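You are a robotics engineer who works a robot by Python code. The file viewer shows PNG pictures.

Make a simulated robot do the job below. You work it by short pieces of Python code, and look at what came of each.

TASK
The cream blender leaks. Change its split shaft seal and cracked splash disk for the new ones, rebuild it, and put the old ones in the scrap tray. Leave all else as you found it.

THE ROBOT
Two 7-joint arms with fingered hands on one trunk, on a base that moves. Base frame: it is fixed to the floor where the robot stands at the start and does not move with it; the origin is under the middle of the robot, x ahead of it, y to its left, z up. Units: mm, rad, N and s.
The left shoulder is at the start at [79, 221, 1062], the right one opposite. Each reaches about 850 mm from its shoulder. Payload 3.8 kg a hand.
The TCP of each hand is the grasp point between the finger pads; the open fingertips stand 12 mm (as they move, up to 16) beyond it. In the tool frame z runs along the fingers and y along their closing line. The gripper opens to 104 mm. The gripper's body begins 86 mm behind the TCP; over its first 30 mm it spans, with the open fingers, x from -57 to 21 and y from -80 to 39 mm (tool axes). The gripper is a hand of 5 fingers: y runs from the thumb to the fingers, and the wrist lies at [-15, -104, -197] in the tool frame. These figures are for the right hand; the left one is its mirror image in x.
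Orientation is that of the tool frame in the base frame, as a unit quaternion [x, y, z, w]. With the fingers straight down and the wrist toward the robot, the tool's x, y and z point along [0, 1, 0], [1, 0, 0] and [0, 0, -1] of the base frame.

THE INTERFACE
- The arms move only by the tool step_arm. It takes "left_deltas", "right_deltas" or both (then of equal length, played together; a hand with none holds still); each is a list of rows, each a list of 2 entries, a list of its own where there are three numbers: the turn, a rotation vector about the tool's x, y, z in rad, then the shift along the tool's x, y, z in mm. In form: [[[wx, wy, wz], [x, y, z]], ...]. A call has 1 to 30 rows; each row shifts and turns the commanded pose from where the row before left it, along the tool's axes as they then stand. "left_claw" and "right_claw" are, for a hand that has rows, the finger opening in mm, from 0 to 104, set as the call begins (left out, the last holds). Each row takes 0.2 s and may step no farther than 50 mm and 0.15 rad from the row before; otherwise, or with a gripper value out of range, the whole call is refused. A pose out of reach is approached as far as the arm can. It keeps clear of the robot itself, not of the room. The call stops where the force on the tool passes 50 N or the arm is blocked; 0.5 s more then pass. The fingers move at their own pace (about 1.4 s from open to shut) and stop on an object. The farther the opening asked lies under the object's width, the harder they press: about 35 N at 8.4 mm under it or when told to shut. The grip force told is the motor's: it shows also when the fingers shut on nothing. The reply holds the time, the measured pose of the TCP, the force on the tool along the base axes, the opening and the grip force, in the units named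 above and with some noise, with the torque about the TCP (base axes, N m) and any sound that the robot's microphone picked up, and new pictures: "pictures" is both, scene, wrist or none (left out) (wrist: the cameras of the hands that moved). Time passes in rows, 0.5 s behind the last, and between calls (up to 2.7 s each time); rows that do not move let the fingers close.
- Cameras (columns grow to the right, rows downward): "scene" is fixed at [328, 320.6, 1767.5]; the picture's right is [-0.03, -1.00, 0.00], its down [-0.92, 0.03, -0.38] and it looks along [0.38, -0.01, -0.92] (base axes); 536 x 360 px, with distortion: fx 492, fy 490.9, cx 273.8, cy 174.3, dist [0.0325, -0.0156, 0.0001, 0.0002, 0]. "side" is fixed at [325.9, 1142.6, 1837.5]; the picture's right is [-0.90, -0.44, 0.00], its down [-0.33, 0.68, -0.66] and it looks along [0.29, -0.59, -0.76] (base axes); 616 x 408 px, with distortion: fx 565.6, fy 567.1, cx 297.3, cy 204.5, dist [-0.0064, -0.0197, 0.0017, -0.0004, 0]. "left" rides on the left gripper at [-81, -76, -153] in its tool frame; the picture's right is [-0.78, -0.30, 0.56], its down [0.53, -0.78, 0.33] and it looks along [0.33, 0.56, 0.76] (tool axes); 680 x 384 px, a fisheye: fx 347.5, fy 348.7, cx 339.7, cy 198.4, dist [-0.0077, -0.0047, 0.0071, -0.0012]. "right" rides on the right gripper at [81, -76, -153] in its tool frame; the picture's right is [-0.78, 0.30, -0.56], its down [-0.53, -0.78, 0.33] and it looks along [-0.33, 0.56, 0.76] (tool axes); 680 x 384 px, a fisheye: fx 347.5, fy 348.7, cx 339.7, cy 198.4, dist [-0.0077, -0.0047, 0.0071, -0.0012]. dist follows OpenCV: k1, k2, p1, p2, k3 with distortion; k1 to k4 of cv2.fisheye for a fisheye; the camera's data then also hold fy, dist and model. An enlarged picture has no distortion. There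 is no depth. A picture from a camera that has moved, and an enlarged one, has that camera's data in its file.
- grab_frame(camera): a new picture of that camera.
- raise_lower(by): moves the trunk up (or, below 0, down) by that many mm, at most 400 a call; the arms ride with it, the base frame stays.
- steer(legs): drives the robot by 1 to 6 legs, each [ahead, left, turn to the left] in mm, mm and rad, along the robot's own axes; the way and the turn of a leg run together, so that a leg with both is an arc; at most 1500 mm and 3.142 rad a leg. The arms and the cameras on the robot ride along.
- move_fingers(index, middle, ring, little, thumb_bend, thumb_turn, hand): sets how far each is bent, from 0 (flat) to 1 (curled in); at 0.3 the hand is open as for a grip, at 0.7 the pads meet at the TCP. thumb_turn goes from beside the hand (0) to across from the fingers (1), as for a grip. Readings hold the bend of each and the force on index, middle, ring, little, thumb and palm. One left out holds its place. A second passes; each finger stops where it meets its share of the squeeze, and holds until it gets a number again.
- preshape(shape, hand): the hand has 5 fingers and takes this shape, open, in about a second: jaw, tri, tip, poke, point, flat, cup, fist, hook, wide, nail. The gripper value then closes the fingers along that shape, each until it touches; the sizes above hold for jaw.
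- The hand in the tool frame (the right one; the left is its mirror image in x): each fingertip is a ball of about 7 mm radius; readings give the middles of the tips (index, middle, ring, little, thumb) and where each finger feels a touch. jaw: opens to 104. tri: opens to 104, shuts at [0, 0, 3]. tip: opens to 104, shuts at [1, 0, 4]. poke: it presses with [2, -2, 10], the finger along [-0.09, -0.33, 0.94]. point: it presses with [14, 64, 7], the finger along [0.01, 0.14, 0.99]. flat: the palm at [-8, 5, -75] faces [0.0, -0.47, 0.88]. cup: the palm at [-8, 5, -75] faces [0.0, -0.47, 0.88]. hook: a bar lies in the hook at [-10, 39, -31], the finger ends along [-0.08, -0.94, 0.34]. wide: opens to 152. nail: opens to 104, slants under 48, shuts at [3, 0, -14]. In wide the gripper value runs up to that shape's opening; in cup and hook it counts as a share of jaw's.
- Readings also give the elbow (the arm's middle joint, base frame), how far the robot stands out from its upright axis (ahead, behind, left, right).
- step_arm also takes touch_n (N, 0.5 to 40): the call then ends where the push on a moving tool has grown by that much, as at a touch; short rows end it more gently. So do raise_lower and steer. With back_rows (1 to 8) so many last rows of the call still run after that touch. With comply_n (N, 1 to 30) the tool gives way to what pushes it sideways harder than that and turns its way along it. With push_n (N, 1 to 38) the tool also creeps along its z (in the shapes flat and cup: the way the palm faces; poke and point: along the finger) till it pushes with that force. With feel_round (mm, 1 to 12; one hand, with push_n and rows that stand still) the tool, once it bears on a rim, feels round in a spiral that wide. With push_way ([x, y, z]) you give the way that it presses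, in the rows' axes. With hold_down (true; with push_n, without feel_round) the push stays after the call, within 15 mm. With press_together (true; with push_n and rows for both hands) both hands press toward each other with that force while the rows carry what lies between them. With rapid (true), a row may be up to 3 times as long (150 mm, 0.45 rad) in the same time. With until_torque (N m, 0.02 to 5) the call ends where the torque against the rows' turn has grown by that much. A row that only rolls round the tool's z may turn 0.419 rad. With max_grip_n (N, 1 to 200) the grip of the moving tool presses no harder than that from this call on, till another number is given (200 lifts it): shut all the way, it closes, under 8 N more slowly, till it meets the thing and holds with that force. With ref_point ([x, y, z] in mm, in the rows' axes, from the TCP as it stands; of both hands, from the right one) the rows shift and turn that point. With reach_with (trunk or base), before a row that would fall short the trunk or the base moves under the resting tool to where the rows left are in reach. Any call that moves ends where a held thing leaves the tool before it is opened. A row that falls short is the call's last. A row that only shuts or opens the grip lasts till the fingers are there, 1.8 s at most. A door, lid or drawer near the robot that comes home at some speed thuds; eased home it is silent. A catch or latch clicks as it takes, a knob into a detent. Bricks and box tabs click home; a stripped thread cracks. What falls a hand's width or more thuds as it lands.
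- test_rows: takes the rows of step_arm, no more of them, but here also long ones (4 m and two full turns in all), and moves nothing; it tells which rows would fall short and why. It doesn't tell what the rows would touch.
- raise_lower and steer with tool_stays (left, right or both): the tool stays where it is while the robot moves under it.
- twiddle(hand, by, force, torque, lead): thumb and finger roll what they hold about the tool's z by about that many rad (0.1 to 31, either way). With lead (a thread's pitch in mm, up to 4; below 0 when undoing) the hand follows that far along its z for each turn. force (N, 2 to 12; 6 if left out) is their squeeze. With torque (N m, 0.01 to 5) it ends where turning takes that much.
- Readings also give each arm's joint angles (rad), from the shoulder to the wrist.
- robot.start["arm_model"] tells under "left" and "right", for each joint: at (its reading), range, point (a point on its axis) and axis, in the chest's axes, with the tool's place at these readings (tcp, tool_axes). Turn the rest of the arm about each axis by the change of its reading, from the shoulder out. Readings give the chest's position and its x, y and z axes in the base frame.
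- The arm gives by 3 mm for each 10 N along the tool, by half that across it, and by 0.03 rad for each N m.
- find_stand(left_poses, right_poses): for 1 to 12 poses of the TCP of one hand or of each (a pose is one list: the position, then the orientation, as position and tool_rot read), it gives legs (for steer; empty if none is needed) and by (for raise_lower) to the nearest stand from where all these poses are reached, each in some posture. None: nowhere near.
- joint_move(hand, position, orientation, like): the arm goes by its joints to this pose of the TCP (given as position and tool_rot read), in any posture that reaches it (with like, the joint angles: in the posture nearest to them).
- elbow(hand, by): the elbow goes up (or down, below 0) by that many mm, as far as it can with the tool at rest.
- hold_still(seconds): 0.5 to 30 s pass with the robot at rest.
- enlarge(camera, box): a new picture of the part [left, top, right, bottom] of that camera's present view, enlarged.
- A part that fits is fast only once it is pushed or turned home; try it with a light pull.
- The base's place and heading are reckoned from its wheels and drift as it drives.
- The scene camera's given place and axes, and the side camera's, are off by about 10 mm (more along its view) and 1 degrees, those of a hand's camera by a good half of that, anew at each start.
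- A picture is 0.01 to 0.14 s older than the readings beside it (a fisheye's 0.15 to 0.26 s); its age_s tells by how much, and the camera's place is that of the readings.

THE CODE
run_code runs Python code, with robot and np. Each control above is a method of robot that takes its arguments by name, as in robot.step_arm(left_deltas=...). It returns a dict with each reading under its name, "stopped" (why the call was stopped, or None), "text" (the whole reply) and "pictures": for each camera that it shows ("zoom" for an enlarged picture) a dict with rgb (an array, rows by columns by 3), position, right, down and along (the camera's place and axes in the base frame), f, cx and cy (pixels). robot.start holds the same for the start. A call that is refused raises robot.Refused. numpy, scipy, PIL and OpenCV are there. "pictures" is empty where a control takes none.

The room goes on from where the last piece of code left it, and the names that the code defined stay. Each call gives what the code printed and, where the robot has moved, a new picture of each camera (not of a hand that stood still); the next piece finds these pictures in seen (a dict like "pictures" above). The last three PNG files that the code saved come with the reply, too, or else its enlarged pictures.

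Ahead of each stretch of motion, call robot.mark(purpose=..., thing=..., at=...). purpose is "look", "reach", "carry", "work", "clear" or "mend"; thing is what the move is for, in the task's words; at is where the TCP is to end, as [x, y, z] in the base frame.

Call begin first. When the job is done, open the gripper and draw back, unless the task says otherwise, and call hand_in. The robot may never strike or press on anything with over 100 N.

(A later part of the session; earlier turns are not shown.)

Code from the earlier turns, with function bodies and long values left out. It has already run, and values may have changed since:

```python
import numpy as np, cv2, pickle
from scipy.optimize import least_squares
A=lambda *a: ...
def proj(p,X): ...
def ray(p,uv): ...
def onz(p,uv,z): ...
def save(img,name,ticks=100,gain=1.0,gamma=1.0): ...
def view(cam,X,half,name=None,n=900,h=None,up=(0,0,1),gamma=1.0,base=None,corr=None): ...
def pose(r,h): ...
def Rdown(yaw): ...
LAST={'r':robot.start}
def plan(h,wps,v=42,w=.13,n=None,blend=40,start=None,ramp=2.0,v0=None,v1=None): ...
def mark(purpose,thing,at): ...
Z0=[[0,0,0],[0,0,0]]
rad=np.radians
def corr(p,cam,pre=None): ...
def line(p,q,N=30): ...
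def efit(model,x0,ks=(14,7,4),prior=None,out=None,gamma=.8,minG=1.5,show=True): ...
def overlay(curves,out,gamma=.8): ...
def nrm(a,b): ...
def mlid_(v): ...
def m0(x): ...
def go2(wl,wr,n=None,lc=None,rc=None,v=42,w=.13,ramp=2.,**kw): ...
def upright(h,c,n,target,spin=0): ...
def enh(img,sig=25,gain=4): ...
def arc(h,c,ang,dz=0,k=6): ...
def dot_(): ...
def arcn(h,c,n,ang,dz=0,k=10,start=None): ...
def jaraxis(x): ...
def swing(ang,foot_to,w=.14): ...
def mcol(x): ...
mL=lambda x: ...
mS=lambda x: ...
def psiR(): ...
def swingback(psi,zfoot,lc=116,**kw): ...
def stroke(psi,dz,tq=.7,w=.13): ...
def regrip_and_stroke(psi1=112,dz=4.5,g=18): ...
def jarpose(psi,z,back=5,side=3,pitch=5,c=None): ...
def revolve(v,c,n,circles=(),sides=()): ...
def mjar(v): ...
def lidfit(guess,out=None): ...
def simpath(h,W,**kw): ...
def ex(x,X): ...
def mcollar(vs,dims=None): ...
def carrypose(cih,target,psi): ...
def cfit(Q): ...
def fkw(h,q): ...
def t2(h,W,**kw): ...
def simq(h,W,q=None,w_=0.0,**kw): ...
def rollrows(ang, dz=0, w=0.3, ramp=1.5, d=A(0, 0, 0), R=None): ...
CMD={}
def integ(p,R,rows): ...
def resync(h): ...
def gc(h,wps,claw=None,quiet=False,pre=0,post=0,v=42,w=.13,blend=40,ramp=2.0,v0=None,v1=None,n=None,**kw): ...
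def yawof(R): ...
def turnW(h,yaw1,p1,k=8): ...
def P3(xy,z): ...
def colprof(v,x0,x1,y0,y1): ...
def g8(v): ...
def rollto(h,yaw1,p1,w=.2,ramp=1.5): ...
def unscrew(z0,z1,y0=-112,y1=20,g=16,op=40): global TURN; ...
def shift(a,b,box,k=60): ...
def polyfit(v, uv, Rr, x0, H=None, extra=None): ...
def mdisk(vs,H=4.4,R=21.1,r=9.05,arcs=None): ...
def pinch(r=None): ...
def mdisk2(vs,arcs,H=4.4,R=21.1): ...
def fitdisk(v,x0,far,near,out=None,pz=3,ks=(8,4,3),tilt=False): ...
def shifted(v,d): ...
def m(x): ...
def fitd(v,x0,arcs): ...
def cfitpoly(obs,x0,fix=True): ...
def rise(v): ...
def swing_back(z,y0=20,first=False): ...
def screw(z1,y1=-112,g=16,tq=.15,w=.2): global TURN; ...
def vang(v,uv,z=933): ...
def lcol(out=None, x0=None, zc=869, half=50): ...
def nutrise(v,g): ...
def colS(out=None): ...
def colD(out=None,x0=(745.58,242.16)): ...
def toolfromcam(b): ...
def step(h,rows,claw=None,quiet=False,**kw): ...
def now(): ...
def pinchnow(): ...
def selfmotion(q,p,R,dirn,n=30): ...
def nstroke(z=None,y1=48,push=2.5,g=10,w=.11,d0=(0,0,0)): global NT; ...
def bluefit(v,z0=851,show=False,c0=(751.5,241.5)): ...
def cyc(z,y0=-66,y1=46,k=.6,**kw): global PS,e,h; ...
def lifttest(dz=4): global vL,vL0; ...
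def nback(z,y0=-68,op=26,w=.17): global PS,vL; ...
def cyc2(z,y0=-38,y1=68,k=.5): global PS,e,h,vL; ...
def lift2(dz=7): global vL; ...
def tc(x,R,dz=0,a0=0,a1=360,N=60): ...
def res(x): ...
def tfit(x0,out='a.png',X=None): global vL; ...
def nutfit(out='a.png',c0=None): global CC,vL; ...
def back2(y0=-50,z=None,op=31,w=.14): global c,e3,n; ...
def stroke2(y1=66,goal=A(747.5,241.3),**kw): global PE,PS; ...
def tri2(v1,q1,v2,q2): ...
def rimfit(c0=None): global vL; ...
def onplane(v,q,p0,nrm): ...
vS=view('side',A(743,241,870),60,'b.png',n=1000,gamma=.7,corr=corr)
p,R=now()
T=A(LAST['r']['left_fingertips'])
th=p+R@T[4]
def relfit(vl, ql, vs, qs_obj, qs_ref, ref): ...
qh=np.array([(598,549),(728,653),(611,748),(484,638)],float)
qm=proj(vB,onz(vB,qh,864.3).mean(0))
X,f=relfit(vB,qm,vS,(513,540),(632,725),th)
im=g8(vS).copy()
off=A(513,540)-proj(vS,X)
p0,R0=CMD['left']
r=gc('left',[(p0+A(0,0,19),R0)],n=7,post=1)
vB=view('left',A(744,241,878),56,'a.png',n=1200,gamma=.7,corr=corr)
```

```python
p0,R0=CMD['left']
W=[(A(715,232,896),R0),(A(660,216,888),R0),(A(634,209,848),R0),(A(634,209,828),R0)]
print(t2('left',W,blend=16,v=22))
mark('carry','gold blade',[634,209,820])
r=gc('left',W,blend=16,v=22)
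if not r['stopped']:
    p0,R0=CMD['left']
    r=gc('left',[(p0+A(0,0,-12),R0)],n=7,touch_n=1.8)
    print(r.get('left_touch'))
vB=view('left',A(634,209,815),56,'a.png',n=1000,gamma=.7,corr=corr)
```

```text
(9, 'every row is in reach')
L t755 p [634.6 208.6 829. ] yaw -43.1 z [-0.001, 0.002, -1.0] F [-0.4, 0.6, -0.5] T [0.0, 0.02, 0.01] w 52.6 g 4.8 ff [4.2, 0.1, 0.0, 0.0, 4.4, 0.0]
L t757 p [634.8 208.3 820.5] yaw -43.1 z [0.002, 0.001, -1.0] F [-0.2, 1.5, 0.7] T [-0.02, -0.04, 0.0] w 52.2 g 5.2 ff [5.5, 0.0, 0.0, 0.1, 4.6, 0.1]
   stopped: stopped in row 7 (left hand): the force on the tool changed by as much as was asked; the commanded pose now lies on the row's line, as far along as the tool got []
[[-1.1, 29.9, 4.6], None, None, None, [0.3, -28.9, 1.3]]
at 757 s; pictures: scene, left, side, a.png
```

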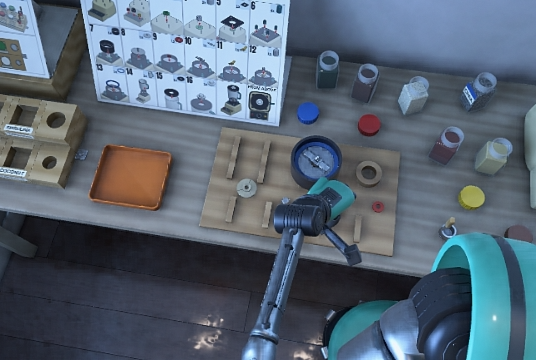

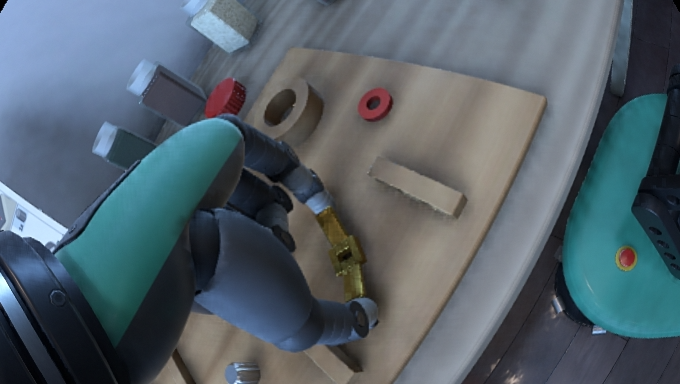

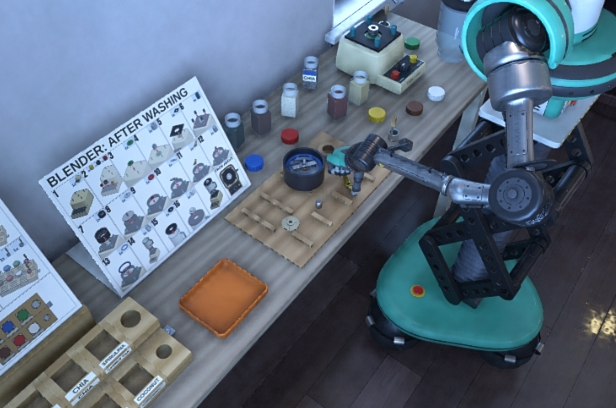

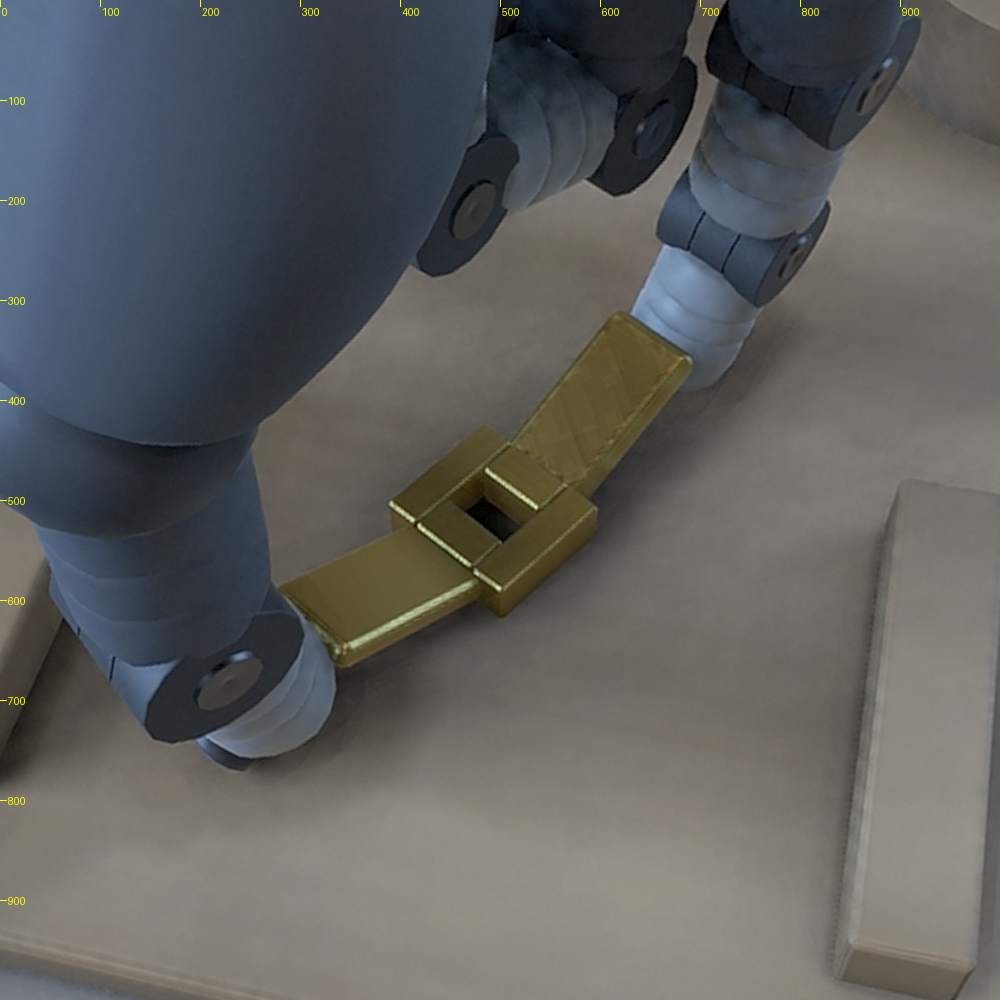

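```python
PG_PUT=(pose(r,'left')[0].copy(),-43.1)
mark('clear','gold blade',[634,209,845])
r=gc('left',[(CMD['left'][0]+A(0,0,.8),CMD['left'][1])],n=2,claw=64)
vB=view('left',A(634,209,815),56,'a.png',n=900,gamma=.7,corr=corr)
vC=view('scene',A(741,240,857),38,'b.png',n=1000,gamma=.6,corr=corr)
vS=view('side',A(742,240,857),38,'c.png',n=1000,gamma=.6,corr=corr)
```

```text
L t758 p [634.6 209.9 821.7] yaw -43.1 z [-0.001, 0.002, -1.0] F [-0.3, -0.3, -0.3] T [-0.01, -0.01, 0.02] w 64.6 g 0.1 ff [0.2, 0.0, 0.0, 0.0, 0.0, 0.0]
at 758 s; pictures: scene, left, side, a.png, b.png, c.png
```

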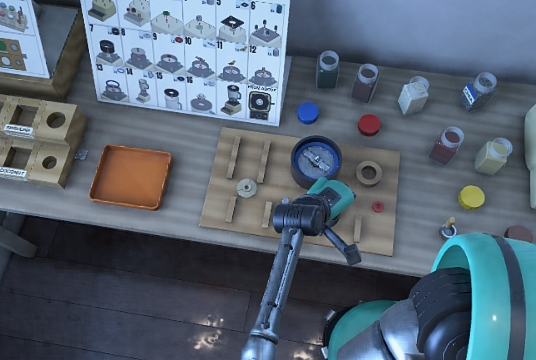

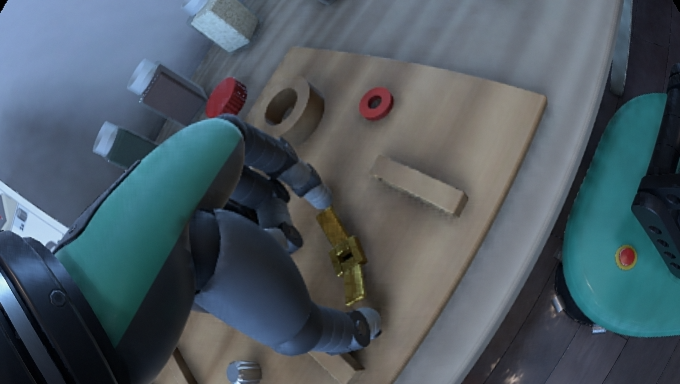

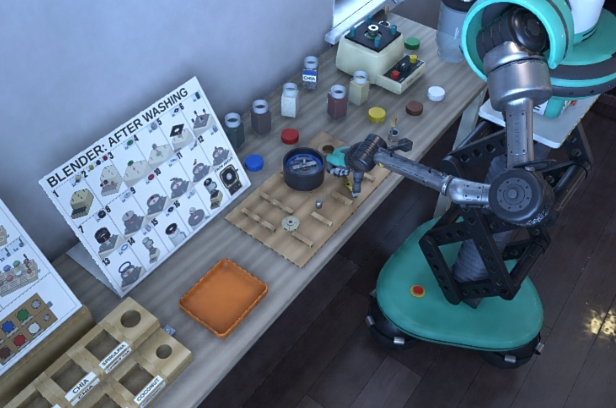

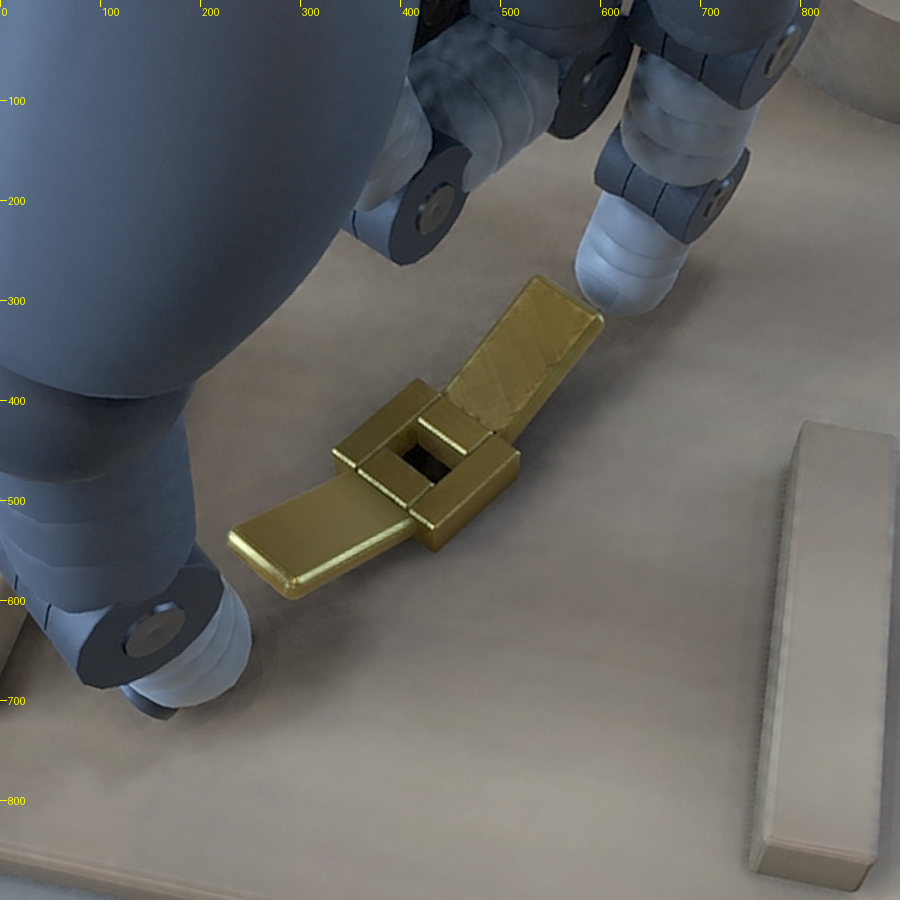

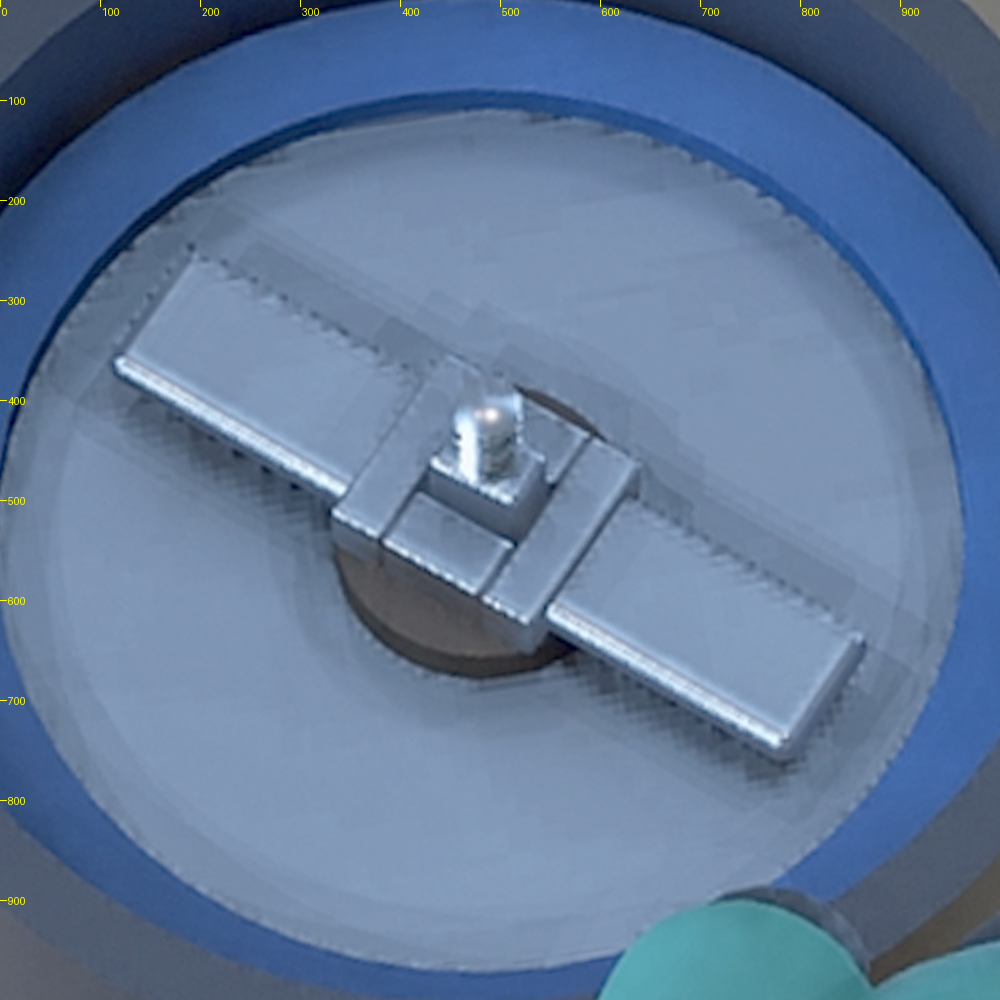

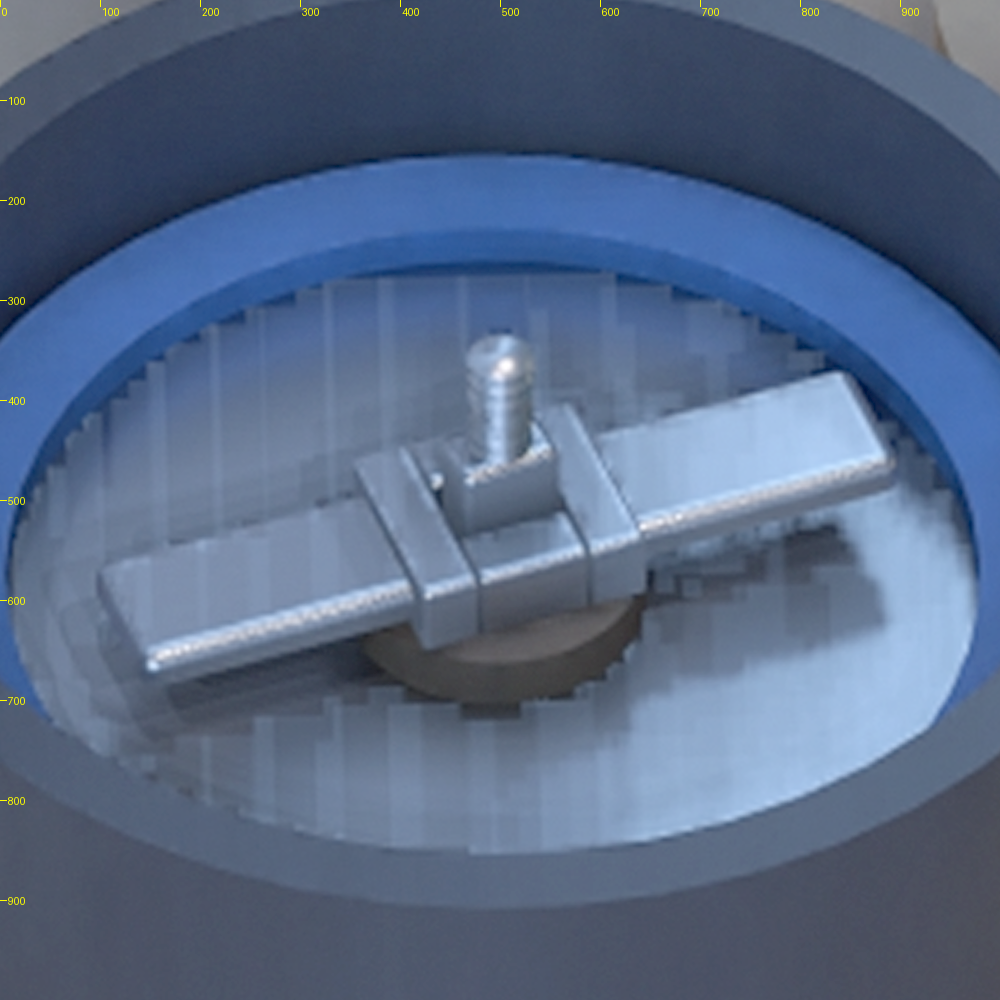

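```python
sv=onz(vC,np.array([(193,255),(115,365),(785,745),(862,640)],float),857.); u=sv[0]+sv[1]-sv[2]-sv[3]; YS=np.degrees(np.arctan2(u[1],u[0])); print(sv.mean(0),YS)
p0,R0=CMD['left']; R1=Rdown(rad(YS-90))
mark('reach','silver blade',[743.3,239.5,864])
r=gc('left',[(p0+A(0,0,20),R0),(A(655,215,876),R0)],blend=8,v=22,v1=1) if False else None
W=[(p0+A(0,0,22),R0),(A(660,216,888),R0),(A(715,232,897),R1),(A(743.3,239.3,893),R1),(A(743.3,239.3,874),R1)]
rows=plan('left',W,22,.13,blend=13,start=CMD['left']); print(len(rows))
r=step('left',rows[:3]) if False else None
r=gc('left',W[:1],n=3)
r=gc('left',W[1:],blend=14,v=24,claw=25,post=1)
vB=view('left',A(743.5,240,858),40,'a.png',n=1100,gamma=.65,corr=corr)
vS=view('side',A(742,240,862),40,'b.png',n=900,gamma=.65,corr=corr); c=rimfit(A(743.5,240.5,869)); print(c,pinchnow())
```

```text
[741.17 240.96 857.  ] 45.82744512100748
10
L t760 p [633.8 208.4 842.3] yaw -43.1 z [-0.001, 0.002, -1.0] F [-0.4, 0.1, 0.3] T [-0.03, 0.03, -0.02] w 64.6 g 0.0 ff [0.1, 0.1, 0.1, 0.0, 0.0, 0.1]
L t762 p [742.8 240.2 873.8] yaw -43.7 z [0.001, 0.003, -1.0] F [0.5, 0.3, 0.5] T [-0.02, 0.05, -0.03] w 24.3 g 0.0 ff [0.0, 0.0, 0.0, 0.1, 0.0, 0.1]
[745.55 241.88 866.59] [743.37 242.7  869.41]
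at 762 s; pictures: scene, left, side, a.png, b.png
```

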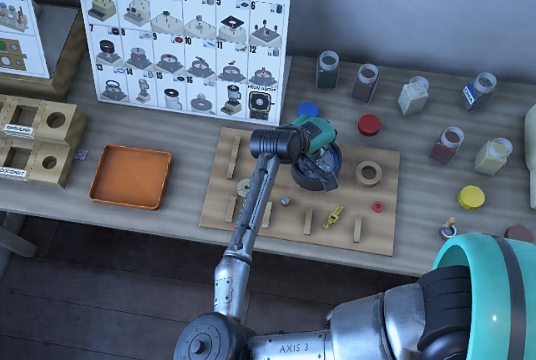

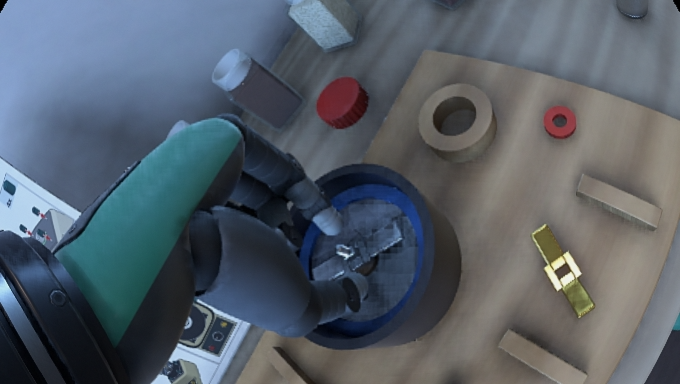

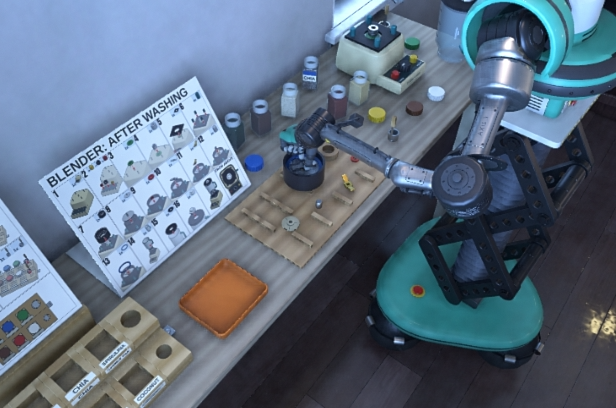

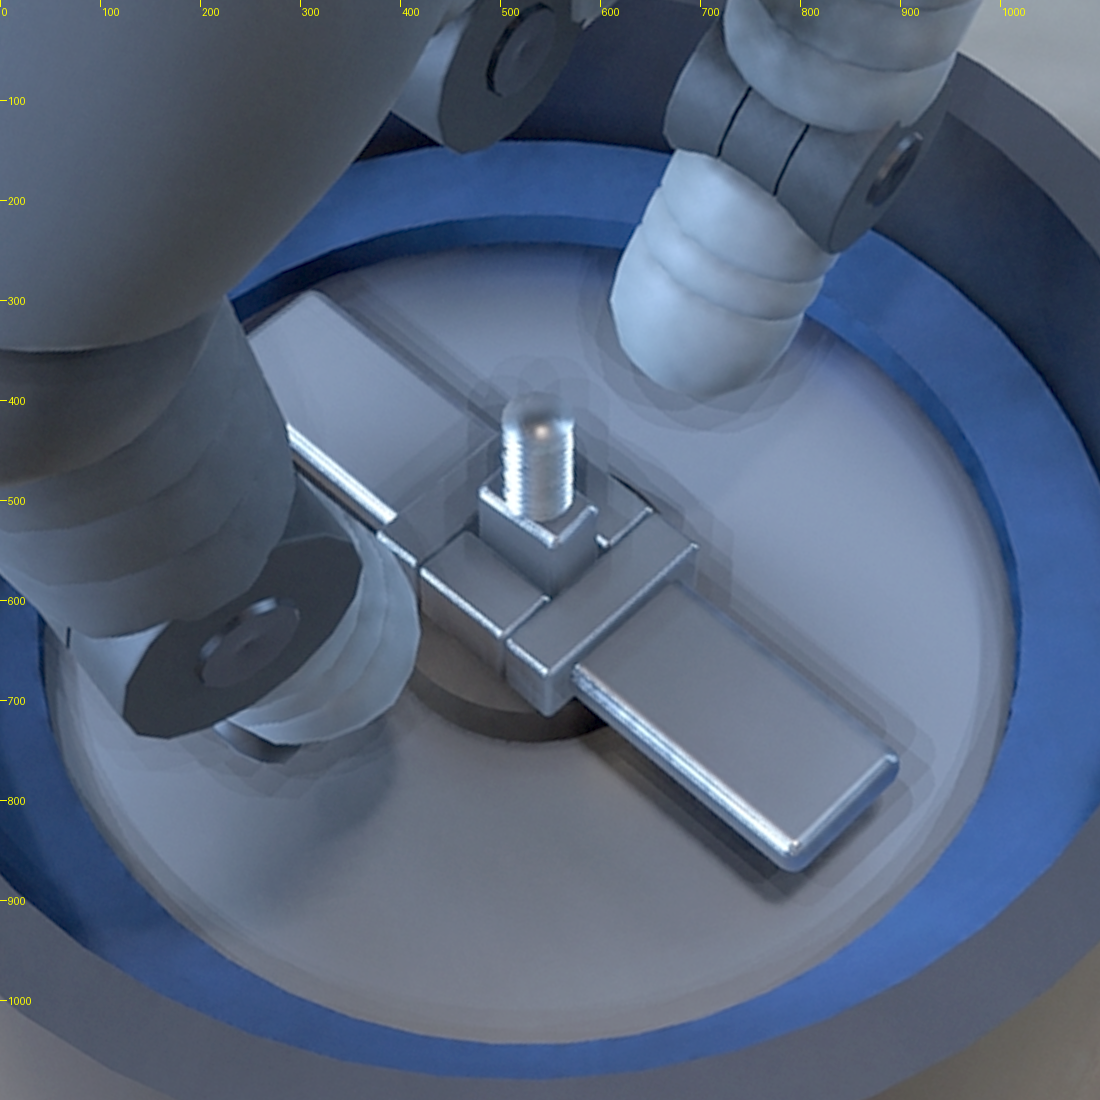

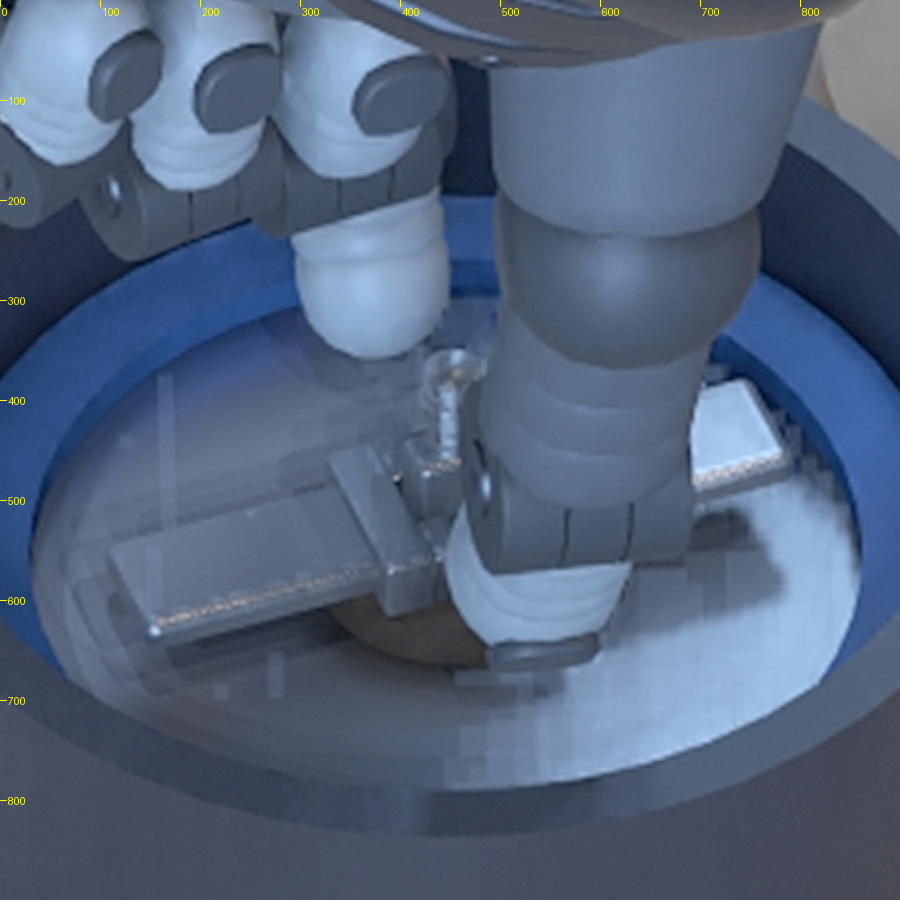

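```python
p,R=now(); T=A(LAST['r']['left_fingertips']); ix=p+R@T[0]
X,f=relfit(vB,(539,428),vS,(452,376),(373,284),ix); print('pin dome',X,f,R.T@(X-pinchnow()))
for z in (856,858,860):
    Q=onz(vB,np.array([(378,534),(548,672),(696,547)],float),z); hc=(Q[0]+Q[2])/2; print(z,hc,np.linalg.norm(Q[1]-Q[0]),np.linalg.norm(Q[2]-Q[1]),R.T@(hc-pinchnow()))
```

```text
pin dome [742.98 240.71 873.54] [7.24 9.66] [-1.7   1.09 -4.13]
856 [745.65 240.94 856.  ] 17.325243348047945 15.320187913607098 [ 0.27  2.87 13.41]
858 [744.29 240.93 858.  ] 17.113411798926485 15.132871691065464 [-0.67  1.9  11.41]
860 [742.94 240.92 860.  ] 16.90158024980489 14.94555546852375 [-1.6   0.93  9.41]
at 762 s; pictures: none, as the robot has not moved
```

```python
p0,R0=CMD['left']; d=R0@A(-.9,1.0,0)
r=gc('left',[(p0+d+A(0,0,-4),R0),(p0+d+A(0,0,-13.5),R0)],n=8,blend=2,touch_n=2.0,claw=19.5)
print(r.get('left_touch'),A(r['left_fingertips'])[[0,4]])
vB=view('left',A(743.5,240,858),40,'a.png',n=1100,gamma=.65,corr=corr)
vS=view('side',A(742,240,862),40,'b.png',n=900,gamma=.65,corr=corr)
```

```text
L t764 p [742.5 238.2 861.5] yaw -43.7 z [0.002, 0.001, -1.0] F [0.5, -0.2, 1.4] T [-0.03, -0.02, 0.02] w 20.2 g 0.0 ff [1.1, 0.0, 0.1, 0.0, 0.1, 0.1]
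   stopped: stopped in row 8 (left hand): the force on the tool changed by as much as was asked; the commanded pose now lies on the row's line, as far along as the tool got []
[[-1.1, 13.1, 9.8], None, None, None, None] [[  0.3  16.8   3.9]
 [  0.2 -17.9   3.1]]
at 764 s; pictures: scene, left, side, a.png, b.png
```

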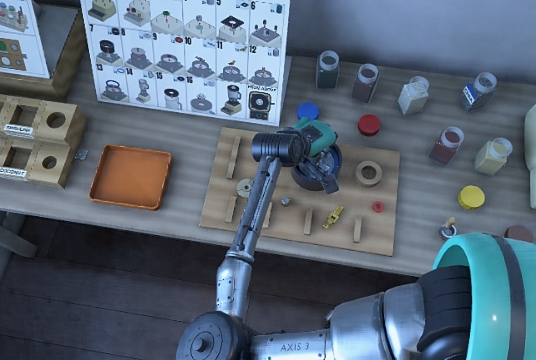

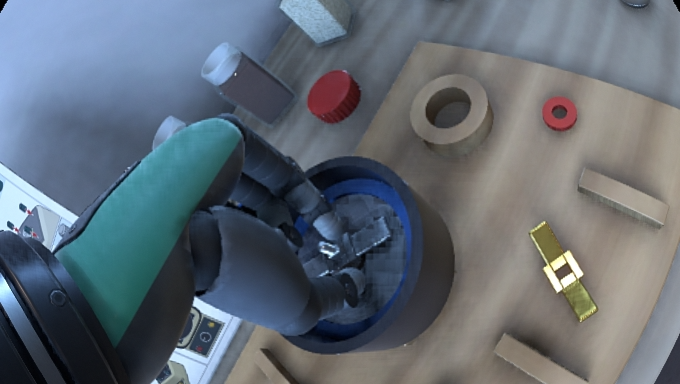

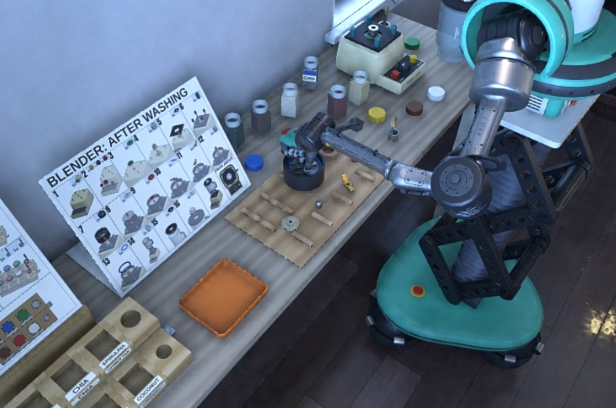

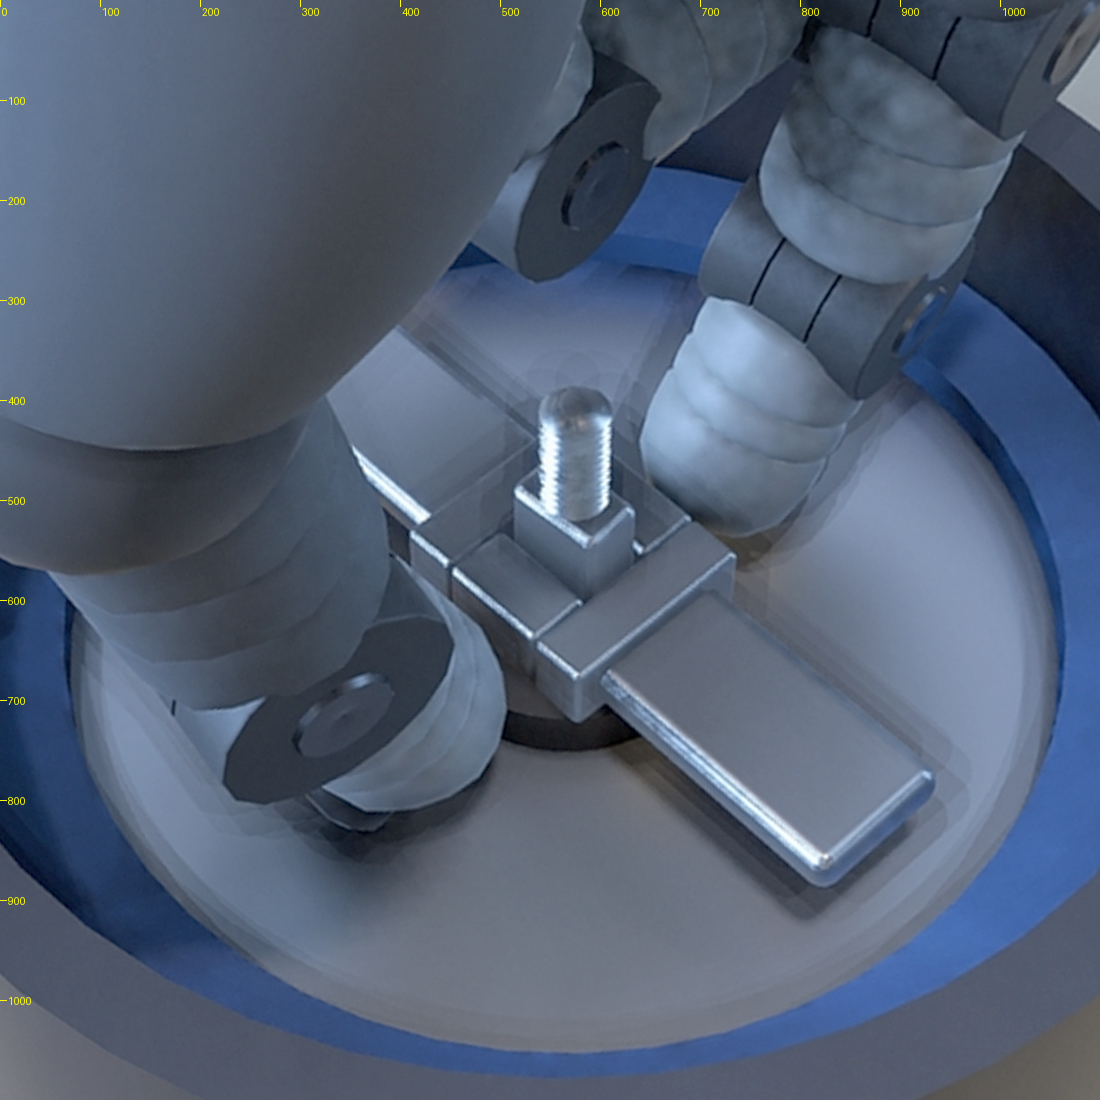

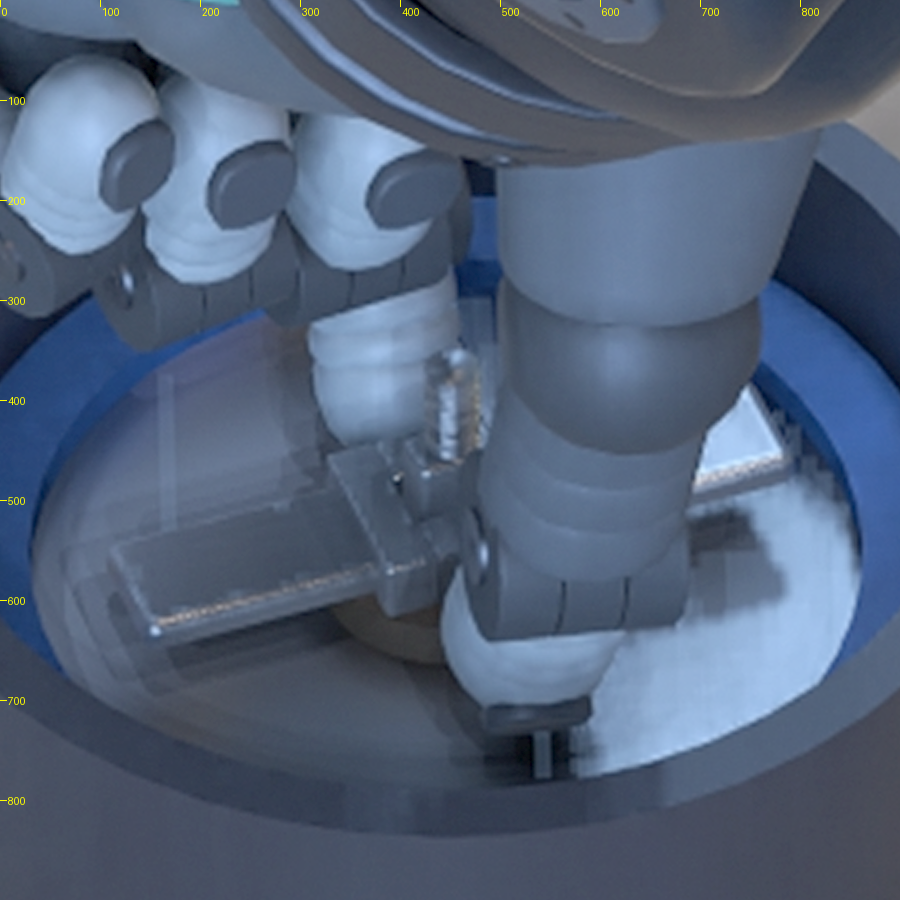

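```python
p0,R0=CMD['left']
r=step('left',[[[0,0,0],[-.5,1.3,0.]],Z0,Z0],claw=0,max_grip_n=5); print(r.get('left_touch'),A(r['left_fingertips'])[[0,4]])
vB=view('left',A(743.5,240,858),40,'a.png',n=1100,gamma=.65,corr=corr)
```

```text
L t765 p [743.9 238.  862. ] yaw -43.7 z [0.002, 0.001, -1.0] F [0.2, -0.5, 1.9] T [0.03, 0.02, 0.01] w 15.7 g 5.3 ff [2.7, 0.0, 0.1, 0.0, 2.7, 0.0]
[[0.4, 10.7, 7.3], None, None, None, [-0.2, -9.4, 6.5]] [[ -1.3  14.2   4.7]
 [ -0.2 -14.    3.3]]
at 765 s; pictures: scene, left, side, a.png
```

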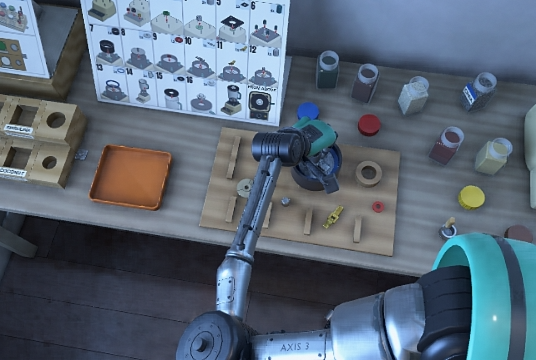

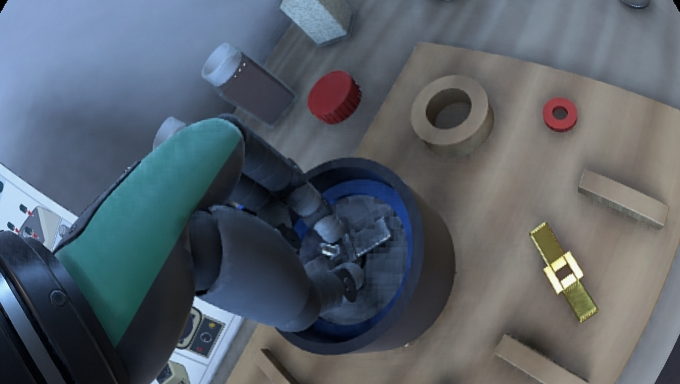

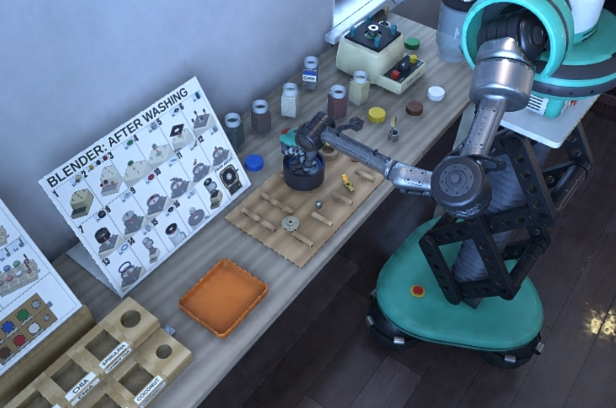

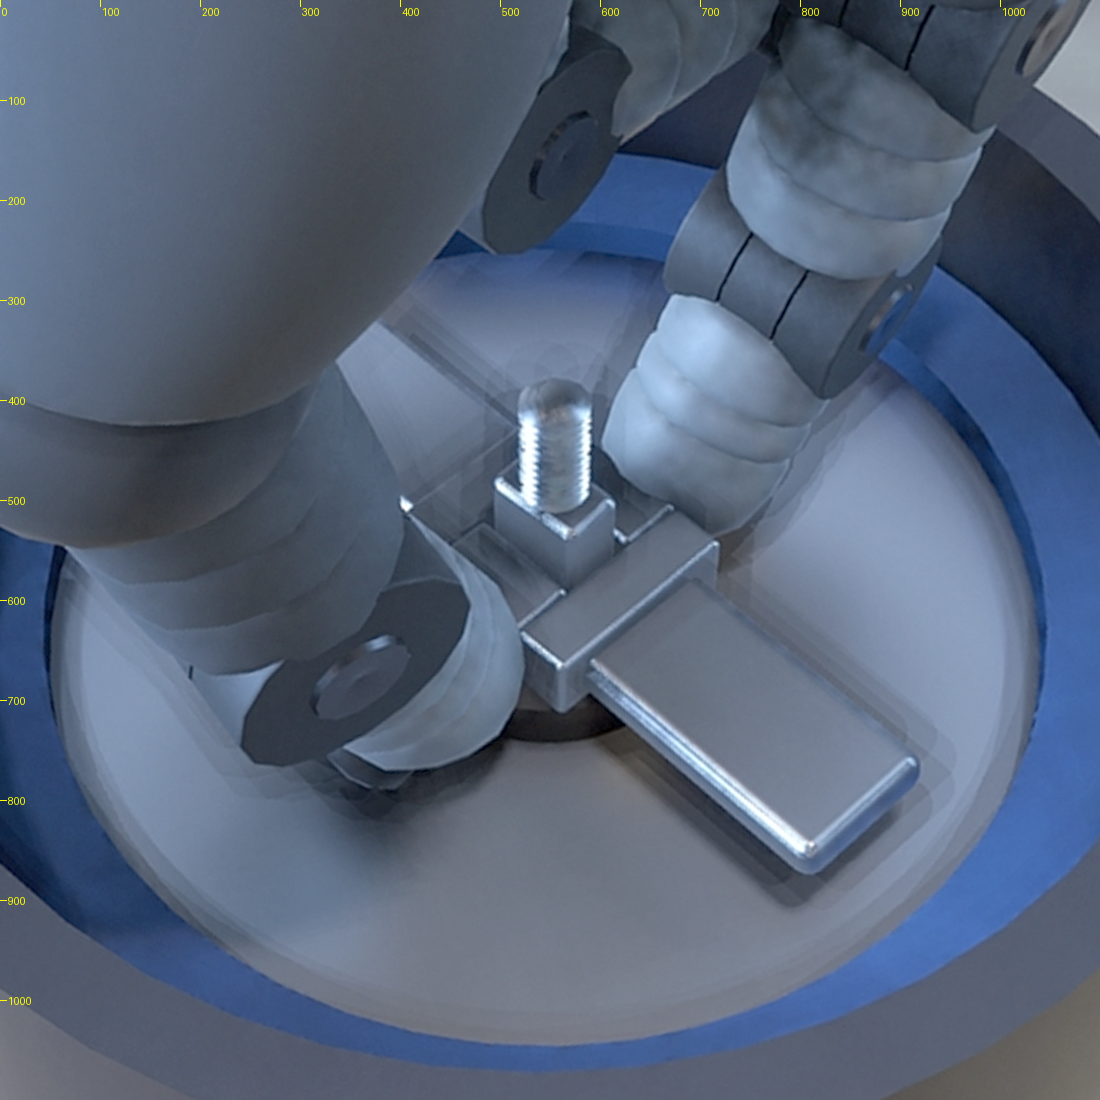

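```python
mark('carry','silver blade',[622,263,826])
SP=(CMD['left'][0].copy(),now(),vB)
p0,R0=CMD['left']
r=gc('left',[(p0+A(0,0,7),R0)],n=4); print(r.get('left_touch'),A(r['left_fingertips'])[[0,4]])
vB=view('left',A(743.5,240,862),40,'a.png',n=1100,gamma=.65,corr=corr)
```

```text
L t766 p [744.1 238.  868.9] yaw -43.7 z [0.001, 0.003, -1.0] F [0.3, 0.4, 0.8] T [-0.02, 0.02, -0.02] w 13.9 g 2.8 ff [1.6, 0.1, 0.1, 0.0, 2.0, 0.1]
[[-0.8, 8.5, 3.7], None, None, None, [-0.3, -8.0, 3.4]] [[ -1.2  12.7   2.8]
 [ -0.2 -14.    3.3]]
at 766 s; pictures: scene, left, side, a.png
```

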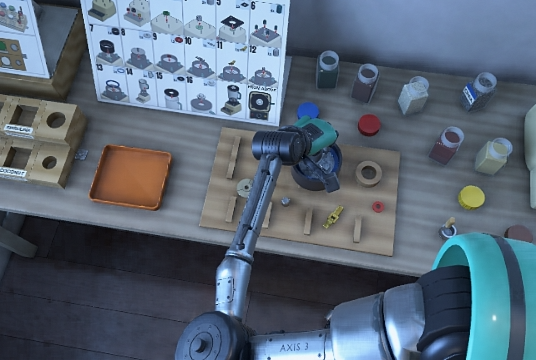

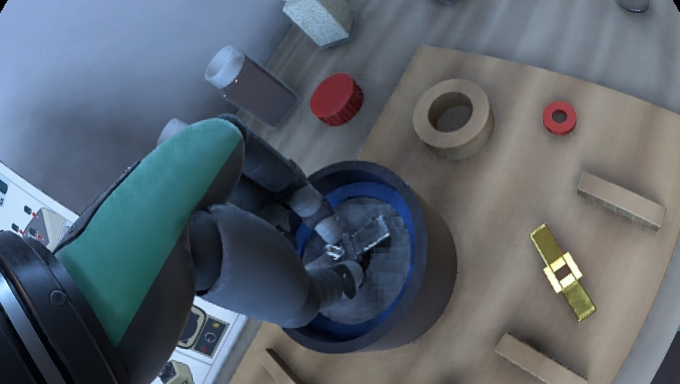

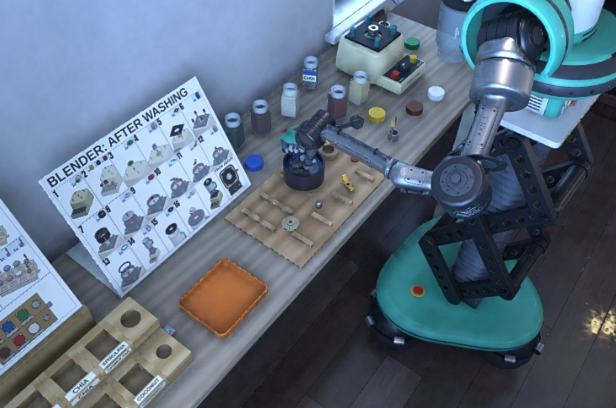

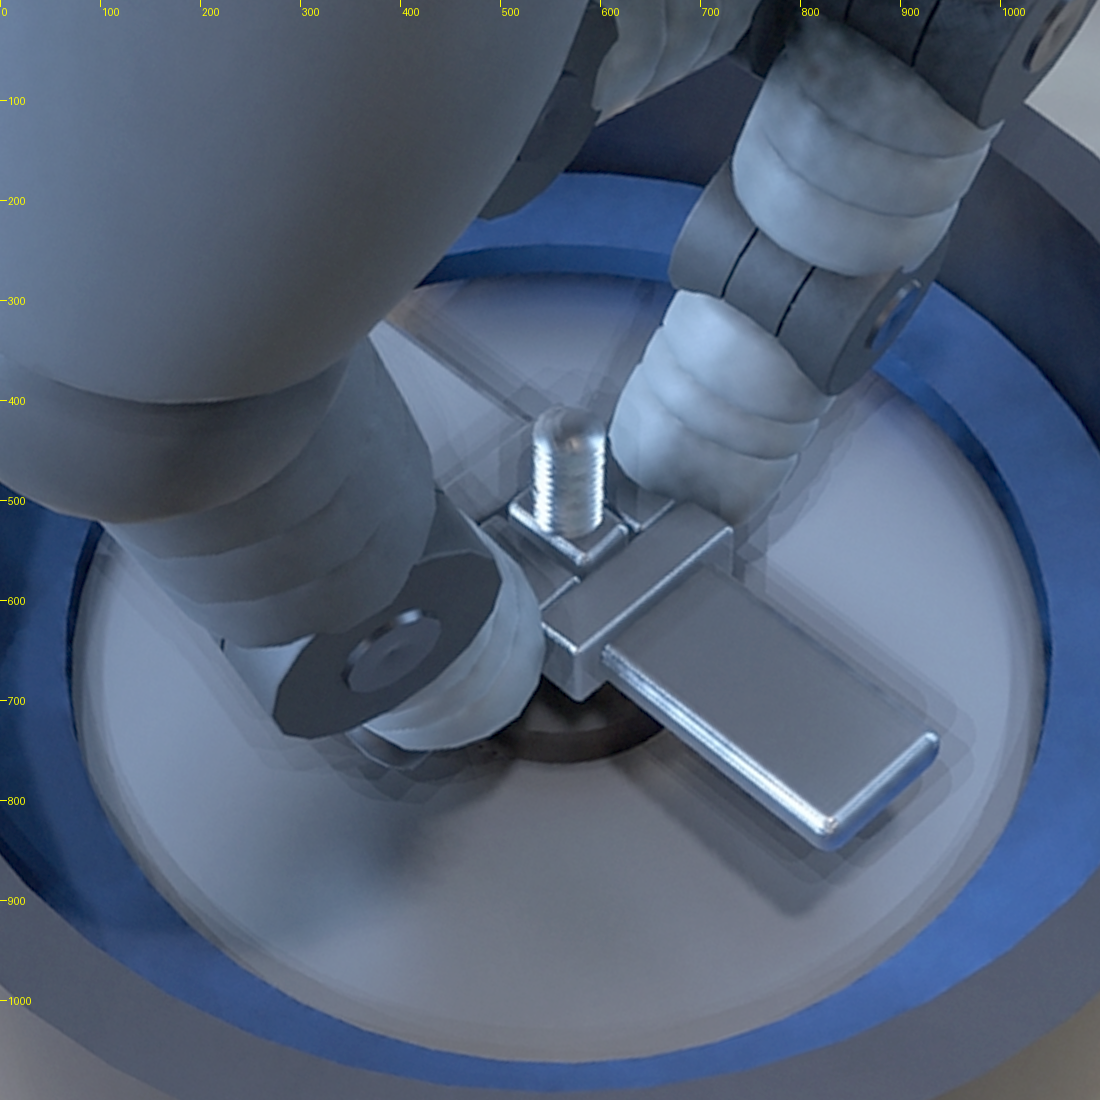

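```python
p0,R0=CMD['left']
r=gc('left',[(p0+A(0,0,22),R0)],n=7,claw=0,max_grip_n=4); print(r.get('left_touch'),A(r['left_fingertips'])[[0,4]])
vB=view('left',A(743.5,240,872),48,'a.png',n=1100,gamma=.65,corr=corr)
vC=view('scene',A(635,260,818),100,'b.png',n=1000,gamma=.7,corr=corr)
vS=view('side',A(742,240,870),50,'c.png',n=900,gamma=.65,corr=corr)
```

```text
L t768 p [743.6 238.  891.4] yaw -43.7 z [0.002, 0.001, -1.0] F [0.3, 0.1, 0.0] T [0.0, 0.0, 0.0] w 14.3 g 3.0 ff [2.1, 0.1, 0.0, 0.1, 2.0, 0.0]
[[-0.8, 9.3, 3.1], None, None, None, [-0.3, -6.8, 2.7]] [[ -1.2  12.7   2.8]
 [ -1.2 -12.6   2. ]]
at 768 s; pictures: scene, left, side, a.png, b.png, c.png
```

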